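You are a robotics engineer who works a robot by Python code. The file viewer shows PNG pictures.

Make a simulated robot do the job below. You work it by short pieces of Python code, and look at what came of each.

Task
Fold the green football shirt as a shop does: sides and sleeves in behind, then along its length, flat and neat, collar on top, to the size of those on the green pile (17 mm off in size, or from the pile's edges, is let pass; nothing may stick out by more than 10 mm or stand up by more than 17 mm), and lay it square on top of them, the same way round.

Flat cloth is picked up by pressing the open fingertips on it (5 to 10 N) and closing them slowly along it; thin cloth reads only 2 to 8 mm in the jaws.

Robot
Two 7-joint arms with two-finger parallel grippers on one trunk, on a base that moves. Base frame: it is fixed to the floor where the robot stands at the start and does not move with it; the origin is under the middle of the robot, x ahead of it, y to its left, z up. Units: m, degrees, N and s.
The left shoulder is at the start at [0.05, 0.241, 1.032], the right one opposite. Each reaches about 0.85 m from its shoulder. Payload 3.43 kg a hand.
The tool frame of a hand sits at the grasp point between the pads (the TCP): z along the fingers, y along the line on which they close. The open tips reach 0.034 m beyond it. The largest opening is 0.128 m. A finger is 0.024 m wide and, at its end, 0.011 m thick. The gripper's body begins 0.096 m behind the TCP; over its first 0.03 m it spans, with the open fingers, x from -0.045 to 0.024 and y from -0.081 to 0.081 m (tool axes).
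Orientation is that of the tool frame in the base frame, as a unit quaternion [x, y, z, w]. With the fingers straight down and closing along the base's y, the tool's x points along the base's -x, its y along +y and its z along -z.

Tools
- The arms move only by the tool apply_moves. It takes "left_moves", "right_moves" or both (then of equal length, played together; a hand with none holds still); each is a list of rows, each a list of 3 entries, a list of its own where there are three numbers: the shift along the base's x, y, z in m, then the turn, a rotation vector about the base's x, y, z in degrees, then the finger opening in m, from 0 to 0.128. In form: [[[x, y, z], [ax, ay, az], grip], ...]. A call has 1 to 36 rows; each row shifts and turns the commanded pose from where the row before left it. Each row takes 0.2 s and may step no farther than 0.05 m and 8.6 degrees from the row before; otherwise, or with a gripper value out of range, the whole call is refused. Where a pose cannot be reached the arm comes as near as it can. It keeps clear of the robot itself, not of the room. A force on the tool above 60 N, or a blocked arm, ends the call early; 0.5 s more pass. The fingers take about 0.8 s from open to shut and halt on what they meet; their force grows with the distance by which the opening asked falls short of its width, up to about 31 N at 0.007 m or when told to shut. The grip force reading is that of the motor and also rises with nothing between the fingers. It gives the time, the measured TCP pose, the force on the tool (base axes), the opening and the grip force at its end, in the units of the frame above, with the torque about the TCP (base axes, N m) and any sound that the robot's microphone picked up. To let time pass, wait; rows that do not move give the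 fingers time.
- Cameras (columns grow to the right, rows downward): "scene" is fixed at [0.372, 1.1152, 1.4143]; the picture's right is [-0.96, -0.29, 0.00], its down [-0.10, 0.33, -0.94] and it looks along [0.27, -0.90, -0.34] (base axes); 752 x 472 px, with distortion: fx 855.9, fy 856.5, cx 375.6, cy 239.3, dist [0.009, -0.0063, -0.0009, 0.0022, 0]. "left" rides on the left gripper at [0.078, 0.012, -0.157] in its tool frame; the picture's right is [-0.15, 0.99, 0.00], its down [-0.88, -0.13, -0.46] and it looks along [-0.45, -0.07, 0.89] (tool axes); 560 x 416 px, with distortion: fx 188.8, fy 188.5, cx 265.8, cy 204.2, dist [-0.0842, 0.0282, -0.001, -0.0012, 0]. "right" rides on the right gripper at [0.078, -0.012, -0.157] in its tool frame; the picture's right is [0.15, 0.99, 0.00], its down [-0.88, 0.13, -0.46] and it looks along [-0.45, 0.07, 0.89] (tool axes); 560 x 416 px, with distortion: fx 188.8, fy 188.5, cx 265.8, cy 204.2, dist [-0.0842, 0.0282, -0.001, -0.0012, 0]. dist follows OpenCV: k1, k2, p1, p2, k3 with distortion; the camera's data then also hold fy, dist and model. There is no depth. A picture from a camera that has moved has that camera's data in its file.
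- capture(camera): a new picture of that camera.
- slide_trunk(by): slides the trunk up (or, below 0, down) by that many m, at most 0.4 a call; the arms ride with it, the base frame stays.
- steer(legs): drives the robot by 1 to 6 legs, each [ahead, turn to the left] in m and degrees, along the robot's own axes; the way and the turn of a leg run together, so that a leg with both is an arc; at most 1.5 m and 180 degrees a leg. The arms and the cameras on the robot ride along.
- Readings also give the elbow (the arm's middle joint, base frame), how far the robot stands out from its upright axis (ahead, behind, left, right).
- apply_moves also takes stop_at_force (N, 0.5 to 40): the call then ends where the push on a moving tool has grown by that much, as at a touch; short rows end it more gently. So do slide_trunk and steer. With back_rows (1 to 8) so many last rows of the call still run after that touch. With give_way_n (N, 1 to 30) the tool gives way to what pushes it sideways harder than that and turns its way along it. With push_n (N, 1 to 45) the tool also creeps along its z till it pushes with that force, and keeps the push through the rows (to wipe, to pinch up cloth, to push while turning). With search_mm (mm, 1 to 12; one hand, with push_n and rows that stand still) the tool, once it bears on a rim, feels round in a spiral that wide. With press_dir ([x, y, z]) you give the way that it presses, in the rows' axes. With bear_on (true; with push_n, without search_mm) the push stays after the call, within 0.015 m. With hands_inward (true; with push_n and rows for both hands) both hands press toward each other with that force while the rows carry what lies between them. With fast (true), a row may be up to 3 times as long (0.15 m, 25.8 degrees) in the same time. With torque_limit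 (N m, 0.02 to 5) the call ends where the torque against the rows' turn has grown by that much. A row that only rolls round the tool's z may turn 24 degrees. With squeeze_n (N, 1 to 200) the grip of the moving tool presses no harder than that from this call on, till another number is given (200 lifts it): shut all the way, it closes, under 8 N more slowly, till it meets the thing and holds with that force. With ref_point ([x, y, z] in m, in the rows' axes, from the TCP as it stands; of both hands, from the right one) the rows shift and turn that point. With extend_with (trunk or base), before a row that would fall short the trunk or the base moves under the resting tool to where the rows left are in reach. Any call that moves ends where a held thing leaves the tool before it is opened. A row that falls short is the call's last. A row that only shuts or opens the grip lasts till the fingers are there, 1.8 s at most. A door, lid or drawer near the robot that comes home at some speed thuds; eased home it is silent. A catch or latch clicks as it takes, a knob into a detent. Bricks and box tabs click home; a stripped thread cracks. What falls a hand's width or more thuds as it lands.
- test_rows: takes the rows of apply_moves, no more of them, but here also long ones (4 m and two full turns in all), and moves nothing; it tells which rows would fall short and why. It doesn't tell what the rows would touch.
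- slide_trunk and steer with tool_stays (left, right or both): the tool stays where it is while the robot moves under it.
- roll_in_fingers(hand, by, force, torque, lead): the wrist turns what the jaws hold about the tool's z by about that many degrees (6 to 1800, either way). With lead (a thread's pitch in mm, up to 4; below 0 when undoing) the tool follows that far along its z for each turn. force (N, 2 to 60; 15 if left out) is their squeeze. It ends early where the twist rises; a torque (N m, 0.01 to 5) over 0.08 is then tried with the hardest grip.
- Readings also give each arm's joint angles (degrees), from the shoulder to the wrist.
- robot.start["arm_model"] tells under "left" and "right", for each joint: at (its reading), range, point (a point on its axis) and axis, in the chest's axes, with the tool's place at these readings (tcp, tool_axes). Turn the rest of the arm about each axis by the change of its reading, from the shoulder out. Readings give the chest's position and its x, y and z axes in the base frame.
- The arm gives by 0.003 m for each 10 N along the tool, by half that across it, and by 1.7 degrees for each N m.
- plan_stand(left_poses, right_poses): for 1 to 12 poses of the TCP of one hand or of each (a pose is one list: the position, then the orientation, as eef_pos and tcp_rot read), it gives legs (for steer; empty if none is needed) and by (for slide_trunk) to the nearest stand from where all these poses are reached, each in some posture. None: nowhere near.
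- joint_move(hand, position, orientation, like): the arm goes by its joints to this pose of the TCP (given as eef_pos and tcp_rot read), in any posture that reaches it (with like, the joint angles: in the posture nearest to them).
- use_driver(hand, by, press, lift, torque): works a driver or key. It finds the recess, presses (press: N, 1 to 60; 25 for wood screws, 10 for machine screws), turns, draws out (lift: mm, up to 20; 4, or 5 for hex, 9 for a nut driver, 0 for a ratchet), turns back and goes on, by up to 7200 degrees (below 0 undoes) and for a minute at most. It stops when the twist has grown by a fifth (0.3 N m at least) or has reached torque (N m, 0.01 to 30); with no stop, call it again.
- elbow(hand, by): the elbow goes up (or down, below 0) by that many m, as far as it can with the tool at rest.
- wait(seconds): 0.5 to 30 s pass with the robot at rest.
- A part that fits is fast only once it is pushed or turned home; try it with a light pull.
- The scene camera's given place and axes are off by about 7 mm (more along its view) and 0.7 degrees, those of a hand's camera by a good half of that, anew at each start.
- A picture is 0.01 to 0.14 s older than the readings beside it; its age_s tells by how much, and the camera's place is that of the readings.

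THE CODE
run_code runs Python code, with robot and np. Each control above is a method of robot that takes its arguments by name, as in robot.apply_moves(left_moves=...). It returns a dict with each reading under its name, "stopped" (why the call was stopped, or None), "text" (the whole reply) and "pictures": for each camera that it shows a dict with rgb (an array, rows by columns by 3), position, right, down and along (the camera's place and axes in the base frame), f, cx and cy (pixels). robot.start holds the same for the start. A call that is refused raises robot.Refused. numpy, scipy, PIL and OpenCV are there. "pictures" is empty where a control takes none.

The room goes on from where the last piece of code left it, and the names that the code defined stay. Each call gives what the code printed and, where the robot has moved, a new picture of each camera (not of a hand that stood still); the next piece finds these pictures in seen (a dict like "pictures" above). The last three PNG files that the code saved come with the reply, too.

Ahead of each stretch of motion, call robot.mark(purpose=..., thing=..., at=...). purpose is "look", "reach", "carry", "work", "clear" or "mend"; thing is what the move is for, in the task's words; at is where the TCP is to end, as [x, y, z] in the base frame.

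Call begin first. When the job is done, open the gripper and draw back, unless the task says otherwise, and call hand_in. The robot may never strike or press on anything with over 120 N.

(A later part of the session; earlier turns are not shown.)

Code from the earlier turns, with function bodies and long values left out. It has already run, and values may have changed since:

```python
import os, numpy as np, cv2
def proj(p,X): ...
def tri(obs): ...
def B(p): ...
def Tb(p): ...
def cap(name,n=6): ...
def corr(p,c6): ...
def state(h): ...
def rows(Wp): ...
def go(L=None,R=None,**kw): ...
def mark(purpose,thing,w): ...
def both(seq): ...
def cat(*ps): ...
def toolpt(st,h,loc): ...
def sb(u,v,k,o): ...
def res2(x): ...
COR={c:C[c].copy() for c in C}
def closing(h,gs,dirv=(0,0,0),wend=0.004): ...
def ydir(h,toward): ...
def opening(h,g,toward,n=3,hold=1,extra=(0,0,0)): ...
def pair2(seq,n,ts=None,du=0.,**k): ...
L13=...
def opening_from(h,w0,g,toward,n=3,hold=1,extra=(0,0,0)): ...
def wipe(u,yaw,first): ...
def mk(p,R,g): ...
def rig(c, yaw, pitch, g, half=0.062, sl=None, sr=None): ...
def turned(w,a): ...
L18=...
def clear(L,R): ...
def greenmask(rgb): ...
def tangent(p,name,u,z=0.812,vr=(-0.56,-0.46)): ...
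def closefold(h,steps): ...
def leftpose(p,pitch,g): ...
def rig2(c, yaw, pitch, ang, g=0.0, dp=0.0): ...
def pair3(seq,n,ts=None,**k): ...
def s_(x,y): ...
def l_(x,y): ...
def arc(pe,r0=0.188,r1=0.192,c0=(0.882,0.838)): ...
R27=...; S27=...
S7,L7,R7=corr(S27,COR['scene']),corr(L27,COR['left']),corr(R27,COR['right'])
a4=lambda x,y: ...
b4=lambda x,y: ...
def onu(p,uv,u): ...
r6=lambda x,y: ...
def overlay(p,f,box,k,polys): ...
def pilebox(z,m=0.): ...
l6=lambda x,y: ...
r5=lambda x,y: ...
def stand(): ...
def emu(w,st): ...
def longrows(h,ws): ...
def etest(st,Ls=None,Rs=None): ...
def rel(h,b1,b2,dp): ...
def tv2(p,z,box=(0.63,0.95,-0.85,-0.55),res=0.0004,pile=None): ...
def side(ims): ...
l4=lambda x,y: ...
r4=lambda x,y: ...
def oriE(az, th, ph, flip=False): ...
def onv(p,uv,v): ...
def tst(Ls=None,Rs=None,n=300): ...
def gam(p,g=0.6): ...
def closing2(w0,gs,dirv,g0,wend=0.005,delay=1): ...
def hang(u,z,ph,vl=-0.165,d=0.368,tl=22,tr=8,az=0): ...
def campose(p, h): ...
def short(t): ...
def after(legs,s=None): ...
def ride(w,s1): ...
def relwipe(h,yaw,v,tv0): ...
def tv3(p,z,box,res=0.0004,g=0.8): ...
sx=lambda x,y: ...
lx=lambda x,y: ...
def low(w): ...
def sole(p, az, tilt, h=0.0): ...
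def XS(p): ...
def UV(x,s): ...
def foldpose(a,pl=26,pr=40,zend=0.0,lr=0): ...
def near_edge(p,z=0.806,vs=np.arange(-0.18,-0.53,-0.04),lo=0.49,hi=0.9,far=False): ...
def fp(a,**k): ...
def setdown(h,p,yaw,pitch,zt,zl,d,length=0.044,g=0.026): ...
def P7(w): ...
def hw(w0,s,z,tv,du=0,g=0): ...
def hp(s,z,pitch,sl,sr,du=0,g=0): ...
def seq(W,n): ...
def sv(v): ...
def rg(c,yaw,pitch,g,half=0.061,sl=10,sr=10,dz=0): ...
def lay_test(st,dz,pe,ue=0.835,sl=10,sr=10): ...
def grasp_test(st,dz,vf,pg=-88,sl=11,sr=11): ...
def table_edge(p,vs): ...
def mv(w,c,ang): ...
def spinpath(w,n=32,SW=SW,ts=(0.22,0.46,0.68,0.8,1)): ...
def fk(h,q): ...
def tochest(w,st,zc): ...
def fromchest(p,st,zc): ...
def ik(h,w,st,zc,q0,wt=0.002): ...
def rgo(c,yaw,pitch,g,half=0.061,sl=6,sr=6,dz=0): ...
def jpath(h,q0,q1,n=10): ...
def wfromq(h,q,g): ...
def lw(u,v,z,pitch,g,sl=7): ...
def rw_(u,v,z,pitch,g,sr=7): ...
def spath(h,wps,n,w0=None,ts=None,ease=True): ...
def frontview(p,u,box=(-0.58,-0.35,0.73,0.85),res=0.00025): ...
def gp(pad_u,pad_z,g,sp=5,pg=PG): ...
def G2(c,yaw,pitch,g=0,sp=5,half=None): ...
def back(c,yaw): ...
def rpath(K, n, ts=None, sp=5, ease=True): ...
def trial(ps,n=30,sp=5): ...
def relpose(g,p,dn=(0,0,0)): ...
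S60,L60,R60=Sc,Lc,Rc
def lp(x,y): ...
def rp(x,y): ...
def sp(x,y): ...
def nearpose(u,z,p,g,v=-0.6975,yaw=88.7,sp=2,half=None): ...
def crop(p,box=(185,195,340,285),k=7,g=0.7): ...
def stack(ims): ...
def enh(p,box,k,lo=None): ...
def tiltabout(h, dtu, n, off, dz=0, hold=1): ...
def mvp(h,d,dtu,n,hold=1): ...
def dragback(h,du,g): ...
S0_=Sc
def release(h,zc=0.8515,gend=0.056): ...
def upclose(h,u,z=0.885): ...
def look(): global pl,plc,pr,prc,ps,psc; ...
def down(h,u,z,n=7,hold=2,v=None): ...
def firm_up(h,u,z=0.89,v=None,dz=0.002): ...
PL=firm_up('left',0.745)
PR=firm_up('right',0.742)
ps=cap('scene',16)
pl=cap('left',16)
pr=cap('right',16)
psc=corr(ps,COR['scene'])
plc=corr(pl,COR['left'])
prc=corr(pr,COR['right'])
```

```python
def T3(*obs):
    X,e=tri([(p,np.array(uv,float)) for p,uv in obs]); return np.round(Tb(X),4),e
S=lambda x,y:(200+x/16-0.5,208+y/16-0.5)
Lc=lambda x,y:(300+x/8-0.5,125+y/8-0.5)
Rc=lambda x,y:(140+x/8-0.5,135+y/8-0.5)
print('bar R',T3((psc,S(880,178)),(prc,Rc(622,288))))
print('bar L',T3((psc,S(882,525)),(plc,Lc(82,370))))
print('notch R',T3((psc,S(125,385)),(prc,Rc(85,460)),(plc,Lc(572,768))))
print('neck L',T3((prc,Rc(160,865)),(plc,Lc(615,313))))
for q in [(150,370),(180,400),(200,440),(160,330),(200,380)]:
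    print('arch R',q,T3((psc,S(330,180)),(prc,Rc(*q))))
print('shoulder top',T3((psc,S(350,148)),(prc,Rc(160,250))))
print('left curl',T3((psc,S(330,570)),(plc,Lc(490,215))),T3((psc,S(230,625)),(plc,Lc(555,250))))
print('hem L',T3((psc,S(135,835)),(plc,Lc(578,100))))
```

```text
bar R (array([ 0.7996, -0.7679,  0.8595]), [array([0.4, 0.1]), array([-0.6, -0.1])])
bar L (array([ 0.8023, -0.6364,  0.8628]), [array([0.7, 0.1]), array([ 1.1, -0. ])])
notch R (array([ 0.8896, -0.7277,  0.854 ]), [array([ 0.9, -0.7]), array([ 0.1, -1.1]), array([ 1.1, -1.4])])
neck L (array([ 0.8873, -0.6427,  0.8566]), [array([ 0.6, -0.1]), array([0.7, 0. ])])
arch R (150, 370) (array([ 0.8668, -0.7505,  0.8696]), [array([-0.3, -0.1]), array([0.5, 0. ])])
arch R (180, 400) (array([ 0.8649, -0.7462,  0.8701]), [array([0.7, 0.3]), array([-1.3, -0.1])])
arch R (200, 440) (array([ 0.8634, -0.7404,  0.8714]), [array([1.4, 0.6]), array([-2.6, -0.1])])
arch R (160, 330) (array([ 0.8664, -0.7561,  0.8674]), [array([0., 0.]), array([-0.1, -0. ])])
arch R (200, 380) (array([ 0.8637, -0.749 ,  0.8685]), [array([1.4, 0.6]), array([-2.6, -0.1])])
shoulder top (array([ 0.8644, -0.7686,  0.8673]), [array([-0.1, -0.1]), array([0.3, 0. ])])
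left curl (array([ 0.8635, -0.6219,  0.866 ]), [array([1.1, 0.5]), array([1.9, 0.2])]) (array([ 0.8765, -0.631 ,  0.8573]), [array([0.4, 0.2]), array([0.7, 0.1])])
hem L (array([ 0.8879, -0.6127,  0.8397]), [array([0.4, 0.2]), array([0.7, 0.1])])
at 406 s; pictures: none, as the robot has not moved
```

```python
import linecache
fn=look.__code__.co_filename
import re
pat=re.sub(r'\d+','{}',fn,count=1)
C=B(np.array([0.86,-0.70,0.838]))
out=[]
for k,v in list(globals().items()):
    if isinstance(v,dict) and 'rgb' in v and v['rgb'].shape[1]==560:
        uv=proj(v,C)[0]; d=np.linalg.norm(np.array(v['position'])-C)
        if 20<uv[0]<540 and 10<uv[1]<260: out.append((round(d,3),k,np.round(uv),np.round(Tb(np.array(v['position'])),2)))
for o in sorted(out,key=lambda x:x[0])[:24]: print(o)
```

```text
(np.float64(0.216), 'R0_', array([284., 181.]), array([ 0.86, -0.77,  1.04]))
(np.float64(0.239), 'L32', array([196., 221.]), array([ 0.8 , -0.78,  1.06]))
(np.float64(0.256), 'R35', array([210., 176.]), array([ 0.84, -0.85,  1.05]))
(np.float64(0.262), 'R60', array([265., 216.]), array([ 0.89, -0.85,  1.05]))
(np.float64(0.264), 'R34', array([203., 156.]), array([ 0.84, -0.77,  1.09]))
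(np.float64(0.273), 'L60', array([267., 219.]), array([ 0.91, -0.54,  1.05]))
(np.float64(0.274), 'L31', array([195., 220.]), array([ 0.79, -0.79,  1.09]))
(np.float64(0.294), 'pl', array([351., 201.]), array([ 0.76, -0.56,  1.08]))
(np.float64(0.295), 'L_', array([375., 202.]), array([ 0.7 , -0.56,  1.05]))
(np.float64(0.3), 'pr', array([179., 206.]), array([ 0.75, -0.84,  1.08]))
(np.float64(0.3), 'plc', array([349., 201.]), array([ 0.76, -0.56,  1.08]))
(np.float64(0.3), 'prc', array([179., 206.]), array([ 0.75, -0.84,  1.08]))
(np.float64(0.302), 'L33', array([212., 194.]), array([ 0.79, -0.75,  1.13]))
(np.float64(0.302), 'R_c', array([157., 207.]), array([ 0.7 , -0.84,  1.05]))
(np.float64(0.312), 'L18', array([460.,  84.]), array([ 0.87, -0.52,  1.09]))
(np.float64(0.314), 'L10', array([460.,  20.]), array([ 0.81, -0.5 ,  1.08]))
(np.float64(0.315), 'R30', array([313.,  90.]), array([ 0.69, -0.74,  1.1 ]))
(np.float64(0.349), 'R7', array([221., 125.]), array([ 0.68, -0.71,  1.13]))
(np.float64(0.35), 'R27', array([220., 126.]), array([ 0.67, -0.71,  1.14]))
(np.float64(0.353), 'L30', array([316., 168.]), array([ 0.77, -0.49,  1.11]))
(np.float64(0.356), 'L13', array([292.,  61.]), array([ 0.8 , -0.56,  1.16]))
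(np.float64(0.361), 'L27', array([228., 192.]), array([ 0.71, -0.55,  1.13]))
(np.float64(0.361), 'L28', array([295., 178.]), array([ 0.57, -0.55,  0.98]))
(np.float64(0.363), 'R28', array([299., 136.]), array([ 0.52, -0.71,  0.97]))
at 406 s; pictures: none, as the robot has not moved
```

```python
def ep(p): 
    q=dict(p); a=p['rgb'].astype(np.float32); g=(a[...,1]-a[...,0])/(a[...,1]+a[...,0]+1)>0.15
    hi=np.percentile(a[...,1][g],98); l=np.percentile(a[...,1][g],2)*0.8
    q['rgb']=np.clip((a-l*a/np.maximum(a[...,1:2],1))/(hi-l)*225,0,255).astype(np.uint8); return q
side([tv2(ep(corr(R7,COR['right'])),0.838,pile=pilebox(0)),tv2(ep(corr(L13,COR['left'])),0.838,pile=pilebox(0))]).save('a.png')
side([tv2(ep(corr(R27,COR['right'])),0.838,pile=pilebox(0)),tv2(ep(corr(L18,COR['left'])),0.838,pile=pilebox(0))]).save('b.png')
enh(S27,(190,195,340,285),9).save('c.png')
```

```text
at 406 s; pictures: a.png, b.png, c.png
```

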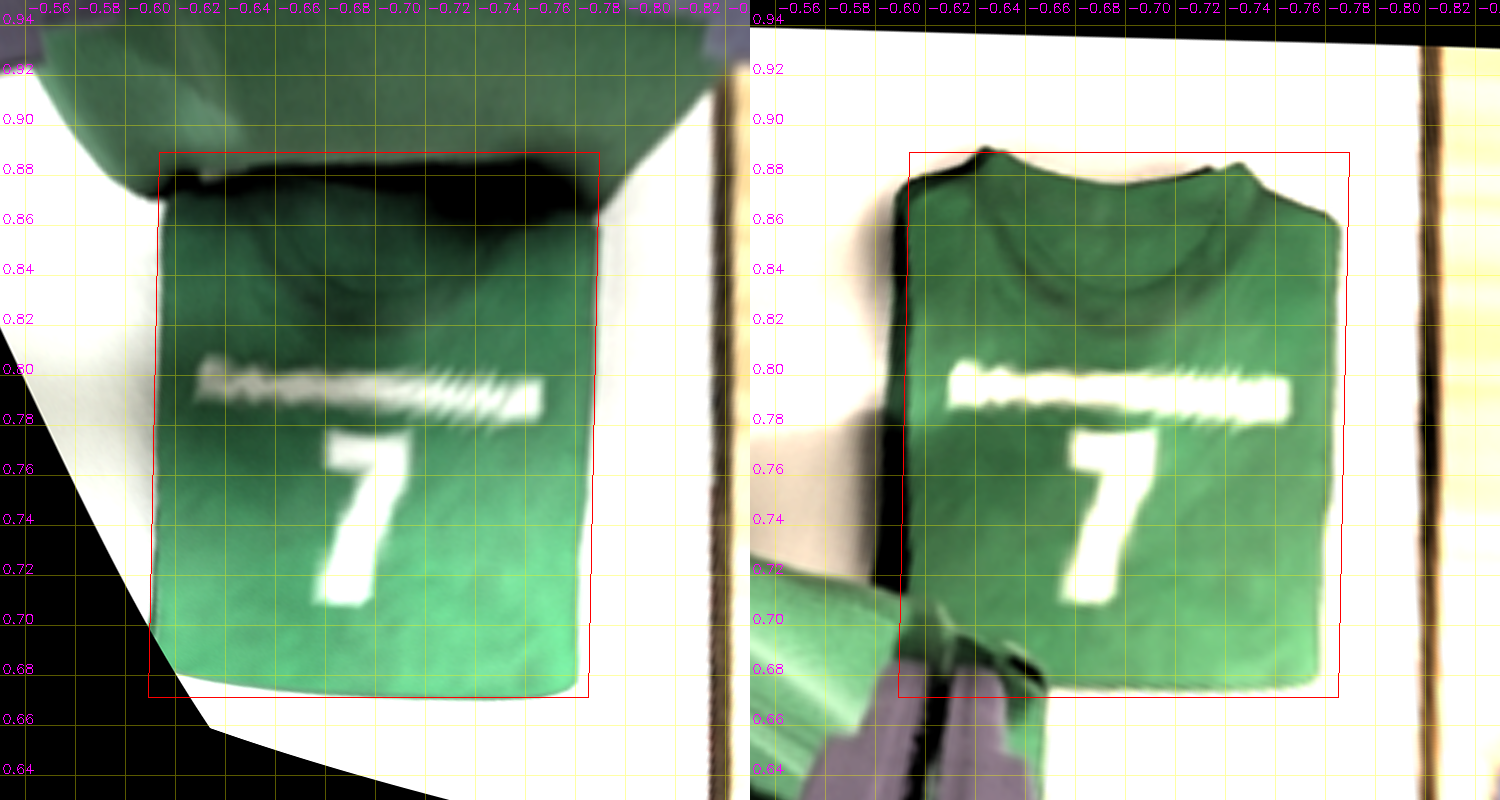

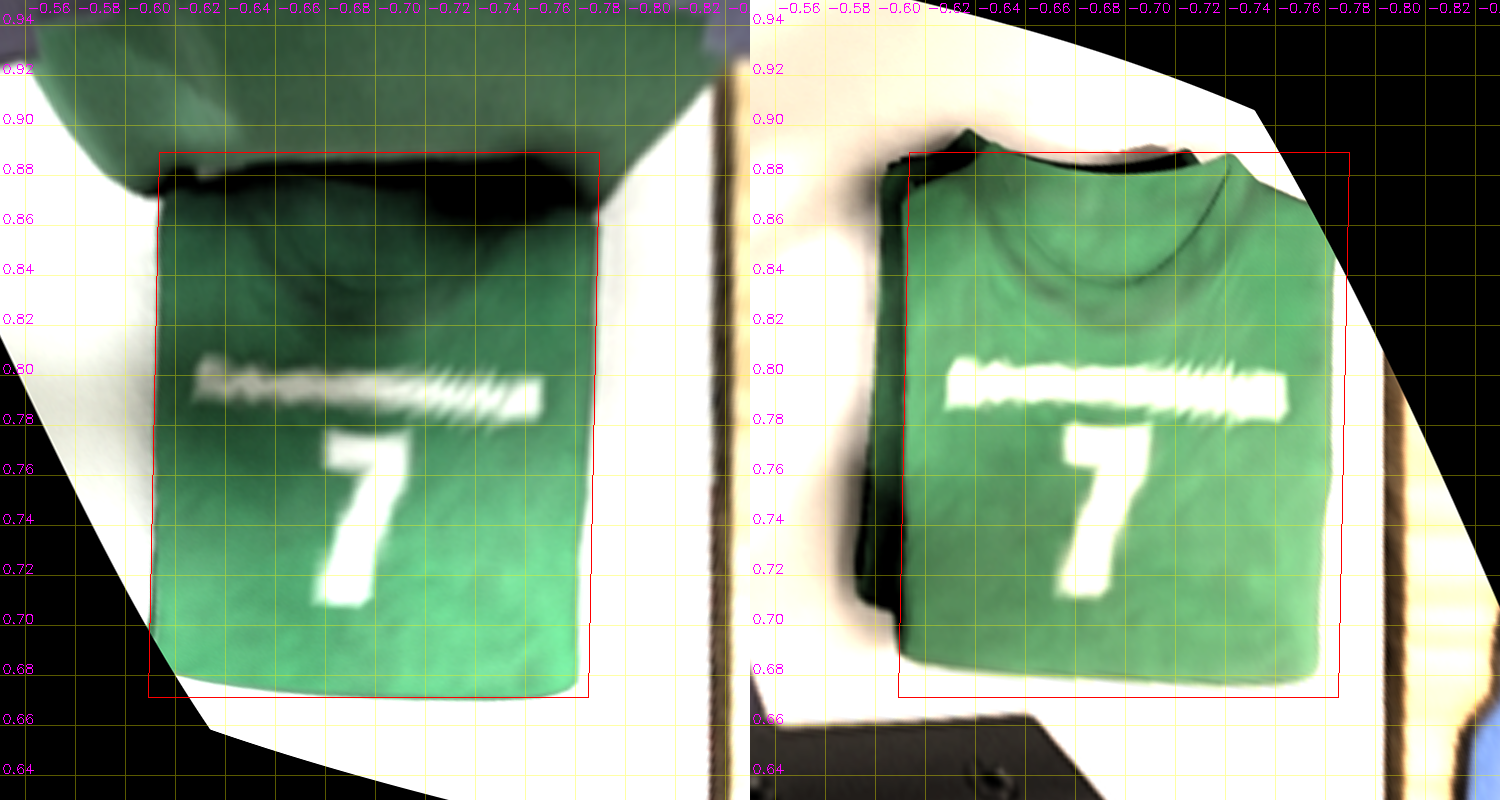

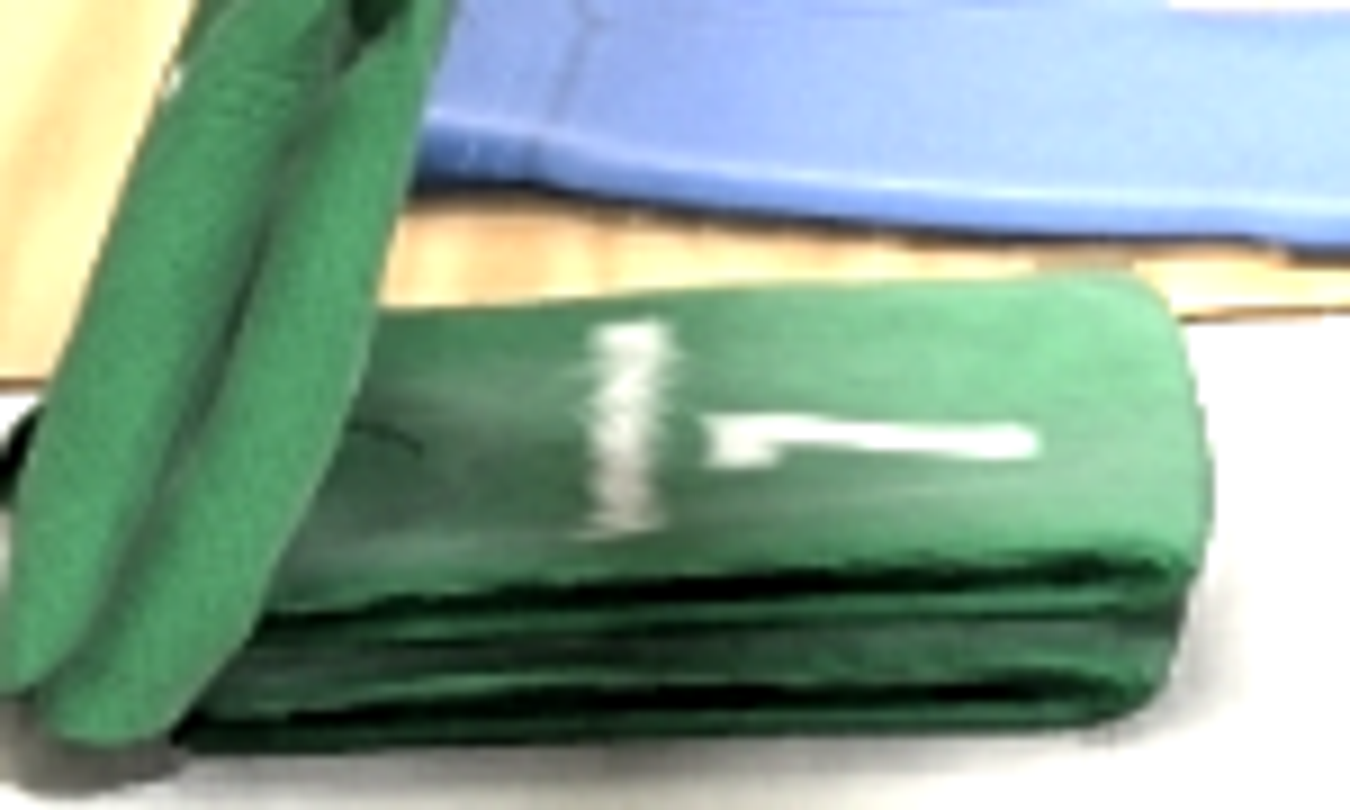

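```python
bx=(180,200,335,280)
stack([enh(p,bx,7) for p in (S60,S0_,ps)]).save('a.png')
side([tv2(ep(corr(L60,COR['left'])),0.852,pile=pilebox(0)),tv2(ep(corr(R60,COR['right'])),0.852,pile=pilebox(0))]).save('b.png')
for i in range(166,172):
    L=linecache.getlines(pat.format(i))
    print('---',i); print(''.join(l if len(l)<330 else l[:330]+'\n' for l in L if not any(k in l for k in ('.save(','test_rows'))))
```

```text
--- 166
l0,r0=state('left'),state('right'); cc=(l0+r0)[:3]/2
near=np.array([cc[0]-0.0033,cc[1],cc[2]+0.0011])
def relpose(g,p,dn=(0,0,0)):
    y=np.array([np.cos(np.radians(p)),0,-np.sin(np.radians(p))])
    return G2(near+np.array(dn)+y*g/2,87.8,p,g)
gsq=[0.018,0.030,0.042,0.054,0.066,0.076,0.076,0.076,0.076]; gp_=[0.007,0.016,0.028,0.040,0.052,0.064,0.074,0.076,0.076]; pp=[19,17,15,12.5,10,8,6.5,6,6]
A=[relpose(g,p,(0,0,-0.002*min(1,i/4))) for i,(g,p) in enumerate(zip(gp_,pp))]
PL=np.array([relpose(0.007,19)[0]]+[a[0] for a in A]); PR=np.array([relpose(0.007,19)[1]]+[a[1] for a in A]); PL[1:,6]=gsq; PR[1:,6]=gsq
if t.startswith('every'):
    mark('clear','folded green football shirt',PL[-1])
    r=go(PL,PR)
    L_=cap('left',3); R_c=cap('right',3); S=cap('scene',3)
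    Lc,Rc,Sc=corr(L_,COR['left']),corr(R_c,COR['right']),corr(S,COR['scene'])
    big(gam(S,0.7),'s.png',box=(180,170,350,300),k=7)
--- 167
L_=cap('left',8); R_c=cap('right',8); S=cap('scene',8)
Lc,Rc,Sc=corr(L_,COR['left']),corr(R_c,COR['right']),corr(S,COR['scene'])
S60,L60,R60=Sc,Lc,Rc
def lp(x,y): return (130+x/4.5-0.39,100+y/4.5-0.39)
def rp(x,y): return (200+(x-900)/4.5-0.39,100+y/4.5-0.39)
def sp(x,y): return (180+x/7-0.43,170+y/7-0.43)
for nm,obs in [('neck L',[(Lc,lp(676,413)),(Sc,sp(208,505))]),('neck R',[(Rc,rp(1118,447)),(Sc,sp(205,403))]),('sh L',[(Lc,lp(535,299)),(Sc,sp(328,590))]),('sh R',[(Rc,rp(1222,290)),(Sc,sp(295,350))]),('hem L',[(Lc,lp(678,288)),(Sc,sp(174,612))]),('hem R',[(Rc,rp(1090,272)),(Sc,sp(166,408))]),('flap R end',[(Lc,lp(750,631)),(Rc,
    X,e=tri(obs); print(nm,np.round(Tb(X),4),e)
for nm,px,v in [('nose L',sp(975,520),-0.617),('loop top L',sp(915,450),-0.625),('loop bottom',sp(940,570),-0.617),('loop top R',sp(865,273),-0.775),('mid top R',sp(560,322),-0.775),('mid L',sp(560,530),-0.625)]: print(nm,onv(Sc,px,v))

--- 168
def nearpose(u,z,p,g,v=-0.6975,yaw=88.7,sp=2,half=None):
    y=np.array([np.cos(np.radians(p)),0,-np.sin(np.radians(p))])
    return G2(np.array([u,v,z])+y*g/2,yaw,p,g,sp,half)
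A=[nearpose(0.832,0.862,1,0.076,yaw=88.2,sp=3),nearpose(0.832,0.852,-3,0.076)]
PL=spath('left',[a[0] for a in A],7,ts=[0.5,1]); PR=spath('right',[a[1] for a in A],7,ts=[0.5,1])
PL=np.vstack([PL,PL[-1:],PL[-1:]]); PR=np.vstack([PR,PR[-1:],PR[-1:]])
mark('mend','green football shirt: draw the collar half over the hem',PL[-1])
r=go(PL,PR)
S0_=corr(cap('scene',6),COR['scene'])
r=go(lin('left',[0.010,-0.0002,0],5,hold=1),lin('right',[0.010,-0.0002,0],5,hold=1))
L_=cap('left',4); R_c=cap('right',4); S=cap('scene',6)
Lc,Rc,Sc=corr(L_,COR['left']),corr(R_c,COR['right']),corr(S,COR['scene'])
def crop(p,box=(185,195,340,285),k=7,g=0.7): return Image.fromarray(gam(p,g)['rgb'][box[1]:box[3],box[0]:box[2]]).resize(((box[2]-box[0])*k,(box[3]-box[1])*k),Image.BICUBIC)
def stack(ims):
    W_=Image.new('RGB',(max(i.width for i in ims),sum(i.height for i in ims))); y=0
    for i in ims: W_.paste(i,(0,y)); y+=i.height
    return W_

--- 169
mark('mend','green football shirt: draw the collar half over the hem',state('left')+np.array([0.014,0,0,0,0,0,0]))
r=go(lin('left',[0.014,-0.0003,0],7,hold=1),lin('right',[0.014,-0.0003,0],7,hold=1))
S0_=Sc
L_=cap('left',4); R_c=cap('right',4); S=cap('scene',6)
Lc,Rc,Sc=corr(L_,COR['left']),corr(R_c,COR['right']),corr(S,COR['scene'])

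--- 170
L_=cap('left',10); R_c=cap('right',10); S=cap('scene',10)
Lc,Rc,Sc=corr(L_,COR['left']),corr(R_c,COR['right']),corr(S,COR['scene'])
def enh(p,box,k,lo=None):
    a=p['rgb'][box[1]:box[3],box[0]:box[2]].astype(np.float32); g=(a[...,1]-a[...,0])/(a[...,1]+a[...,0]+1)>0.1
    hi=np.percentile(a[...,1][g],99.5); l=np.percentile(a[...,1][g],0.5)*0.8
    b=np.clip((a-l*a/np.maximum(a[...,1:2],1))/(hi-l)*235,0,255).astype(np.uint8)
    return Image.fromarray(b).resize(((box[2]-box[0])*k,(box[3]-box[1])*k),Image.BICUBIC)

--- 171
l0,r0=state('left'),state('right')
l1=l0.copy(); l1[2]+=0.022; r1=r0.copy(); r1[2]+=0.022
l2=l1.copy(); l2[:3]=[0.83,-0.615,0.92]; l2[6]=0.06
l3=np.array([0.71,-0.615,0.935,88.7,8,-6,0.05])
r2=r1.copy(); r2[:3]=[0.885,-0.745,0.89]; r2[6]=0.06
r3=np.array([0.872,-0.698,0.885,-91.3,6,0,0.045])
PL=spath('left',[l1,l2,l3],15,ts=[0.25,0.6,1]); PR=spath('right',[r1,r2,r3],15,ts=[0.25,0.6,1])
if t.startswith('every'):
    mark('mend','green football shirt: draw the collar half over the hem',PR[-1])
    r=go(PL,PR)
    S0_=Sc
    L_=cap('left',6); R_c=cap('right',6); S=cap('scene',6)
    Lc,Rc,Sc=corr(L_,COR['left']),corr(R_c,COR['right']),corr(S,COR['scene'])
at 406 s; pictures: a.png, b.png
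```

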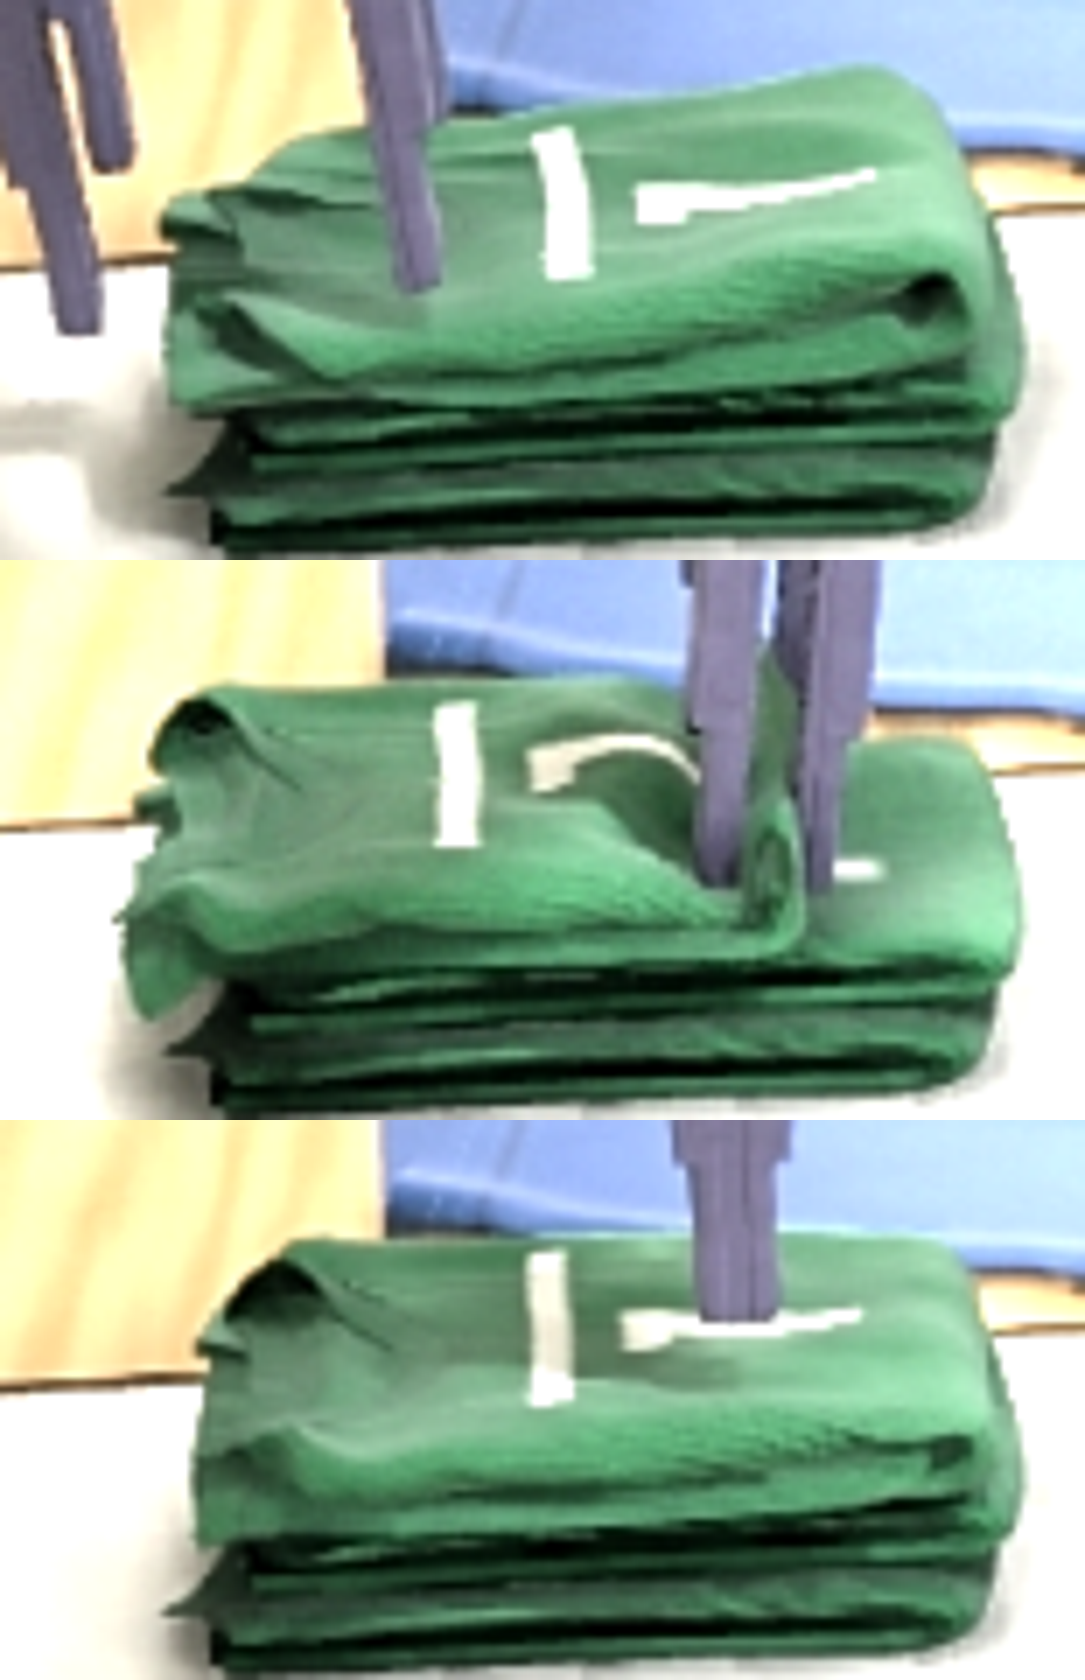

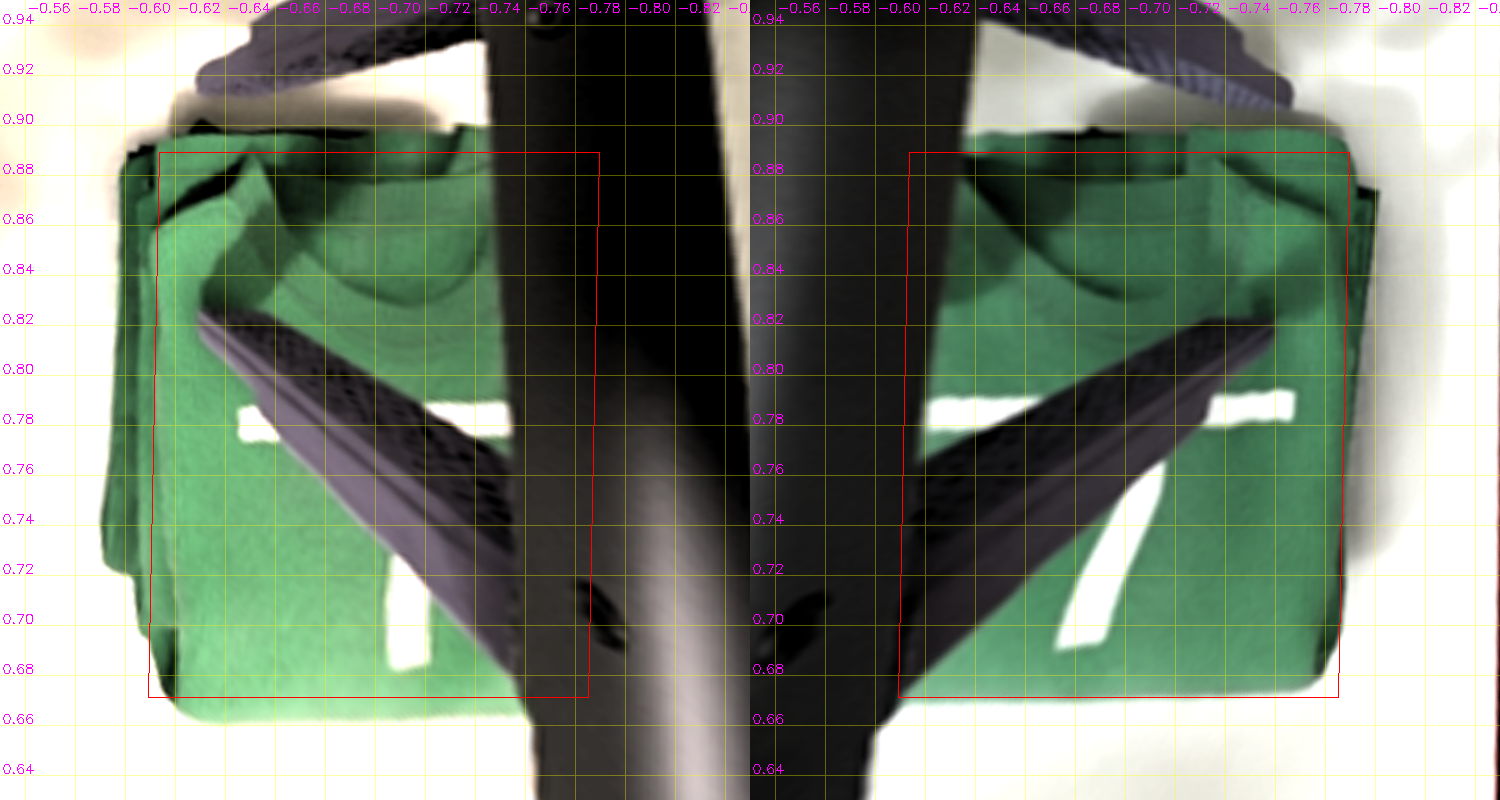

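```python
def stroke(h,v):
    w0=state(h); yaw=w0[3]
    a=np.array([0.790,(w0[1]+v)/2,0.872,yaw,0,0,0.002]); b=np.array([0.822,v,0.8555,yaw,0,0,0.002]); c=np.array([0.862,v-0.001,0.852,yaw,0,0,0.002])
    P=spath(h,[a,b,c],17,ts=[0.22,0.48,1]); return np.vstack([P,P[-1:]])
PL=stroke('left',-0.629); PR=stroke('right',-0.757)
t=robot.test_rows(left_moves=rows(PL),right_moves=rows(PR))['text']; print(t,clear(PL,PR))
pA=ps
def look(ref=None):
    global ps,pl,pr,psc,plc,prc
    old=ps if ref is None else ref
    ps=cap('scene',10); pl=cap('left',8); pr=cap('right',8)
    psc=corr(ps,COR['scene']); plc=corr(pl,COR['left']); prc=corr(pr,COR['right'])
    stack([enh(p,(185,200,340,280),8) for p in (old,ps)]).save('a.png')
    side([tv2(ep(plc),0.853,pile=pilebox(0)),tv2(ep(prc),0.853,pile=pilebox(0))]).save('c.png')
if t.startswith('every'):
    mark('work','green football shirt: smooth the shoulders flat',PR[-1])
    r=go(PL,PR); look()
```

```text
every row is in reach 0.03033605171827122
stopped None t 409.4 base [0.5129, -0.3484, 16.0] chest z 1.1518
  left [ 0.8614 -0.6297  0.8524] [88.6  0.1  0.1] F [-1.3 -0.2  1.5] w 0.0 gf 22.6 q [88.7, 0.6, -94.2, 53.7, 91.4, -85.8, -28.8] elb [ 0.71 -0.37  1.14]
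  right [ 0.8621 -0.758   0.8527] [-91.4   0.4   0.1] F [-3.   0.7  2. ] w 0.0 gf 24.4 q [96.3, 18.1, -108.0, 63.8, 102.6, -78.1, -54.6] elb [ 0.61 -0.91  1.18]
  >> ["left joints allow a turn about the tool's z of: [140.0, -200.0]", "right joints allow a turn about the tool's z of: [240.0, -110.0]", 'stops so far: 1']
at 410 s; pictures: scene, right, left, a.png, c.png
```

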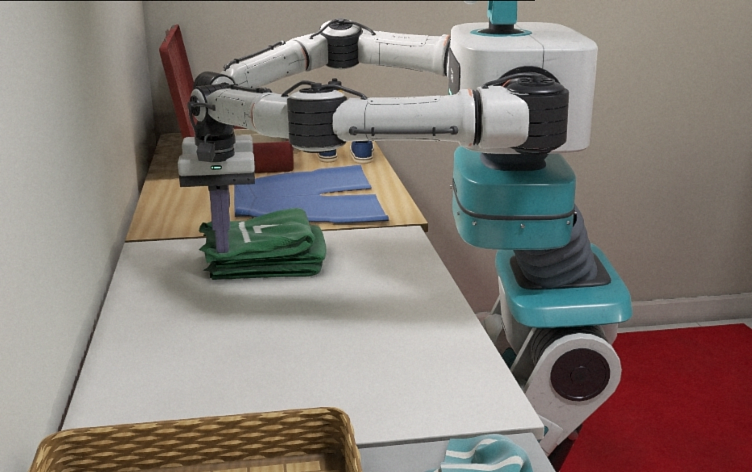

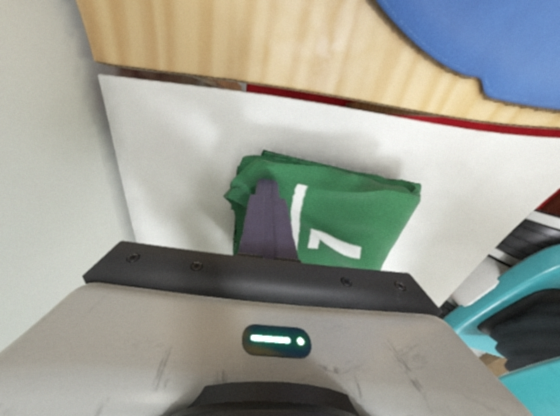

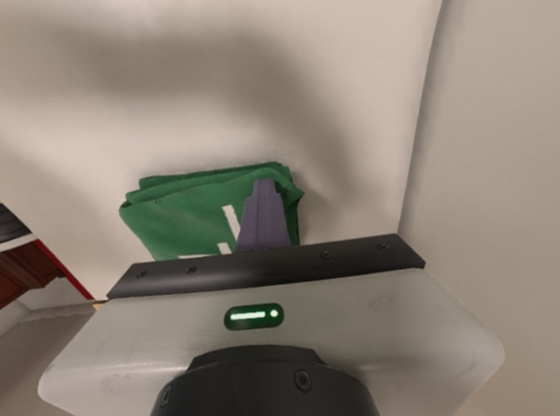

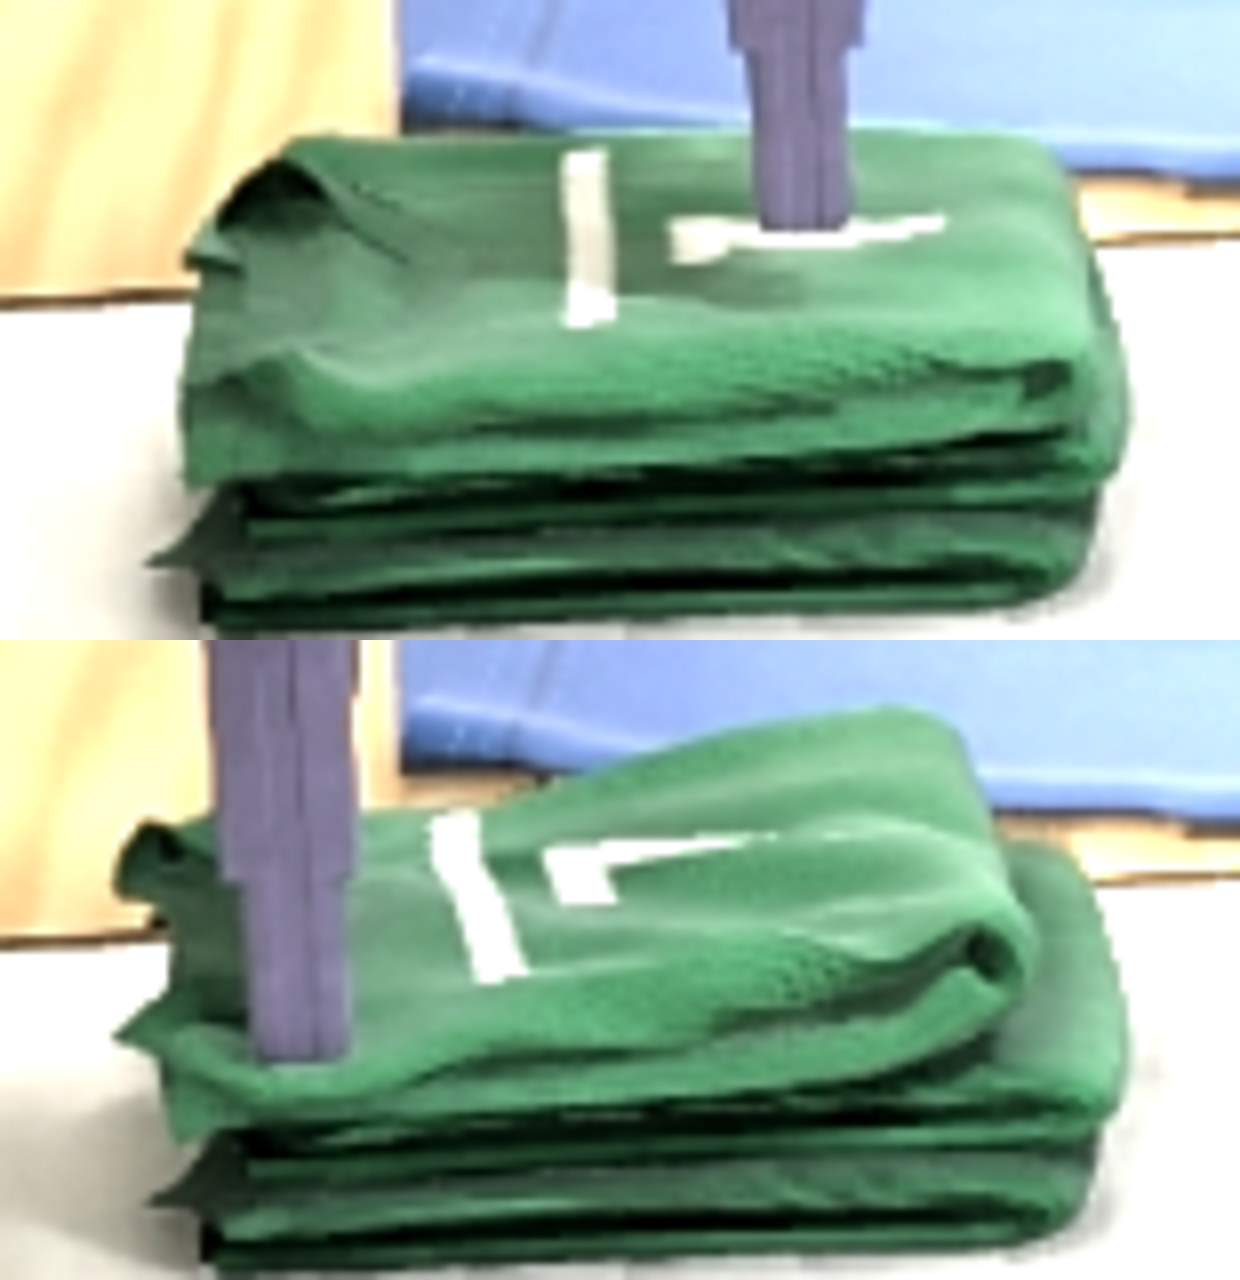

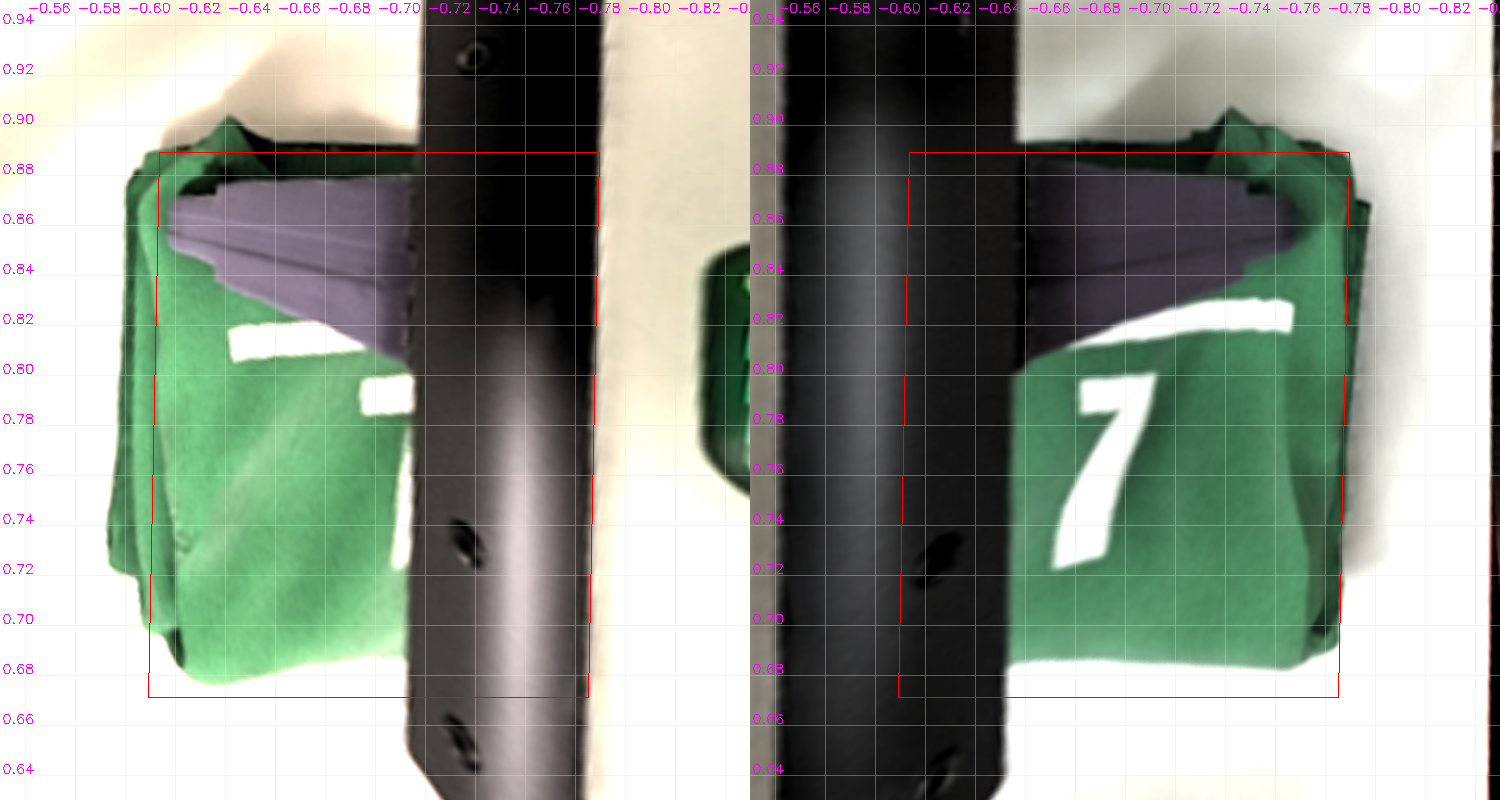

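```python
def tofold(h,u,v):
    w0=state(h); yaw=w0[3]
    a=w0.copy(); a[2]=0.880; a[0]+=0.001
    b=np.array([0.80,(w0[1]+v)/2,0.912,yaw,3,0,0.035]); c=np.array([u+0.004,v,0.908,yaw,7,0,0.056]); d=np.array([u-0.004,v,0.890,yaw,7,0,0.056])
    return spath(h,[a,b,c,d],14,ts=[0.22,0.52,0.84,1])
PR=tofold('right',0.711,-0.764)
t=robot.test_rows(right_moves=rows(PR))['text']; print(t,clear([state('left')]*len(PR),PR))
if t.startswith('every'):
    mark('mend','green football shirt: crease the fold anew',PR[-1])
    r=go(None,PR); look()
```

```text
every row is in reach 0.03452022855548984
stopped None t 413.4 base [0.5129, -0.3484, 16.0] chest z 1.1525
  left [ 0.8615 -0.6296  0.8523] [88.6  0.1  0.1] F [-0.6 -0.1  1.7] w 0.0 gf 22.4 q [88.7, 0.6, -94.2, 53.7, 91.4, -85.7, -28.7] elb [ 0.71 -0.37  1.14]
  right [ 0.7071 -0.764   0.8894] [-91.3   7.1  -0.1] F [-0.6  0.2  1.6] w 0.0567 gf 0.1 q [109.2, 42.5, -111.5, 117.4, 92.4, -73.2, -25.1] elb [ 0.52 -1.01  1.23]
  >> ["right joints allow a turn about the tool's z of: [200.0, -140.0]", 'stops so far: 1']
at 413 s; pictures: scene, right, a.png, c.png
```

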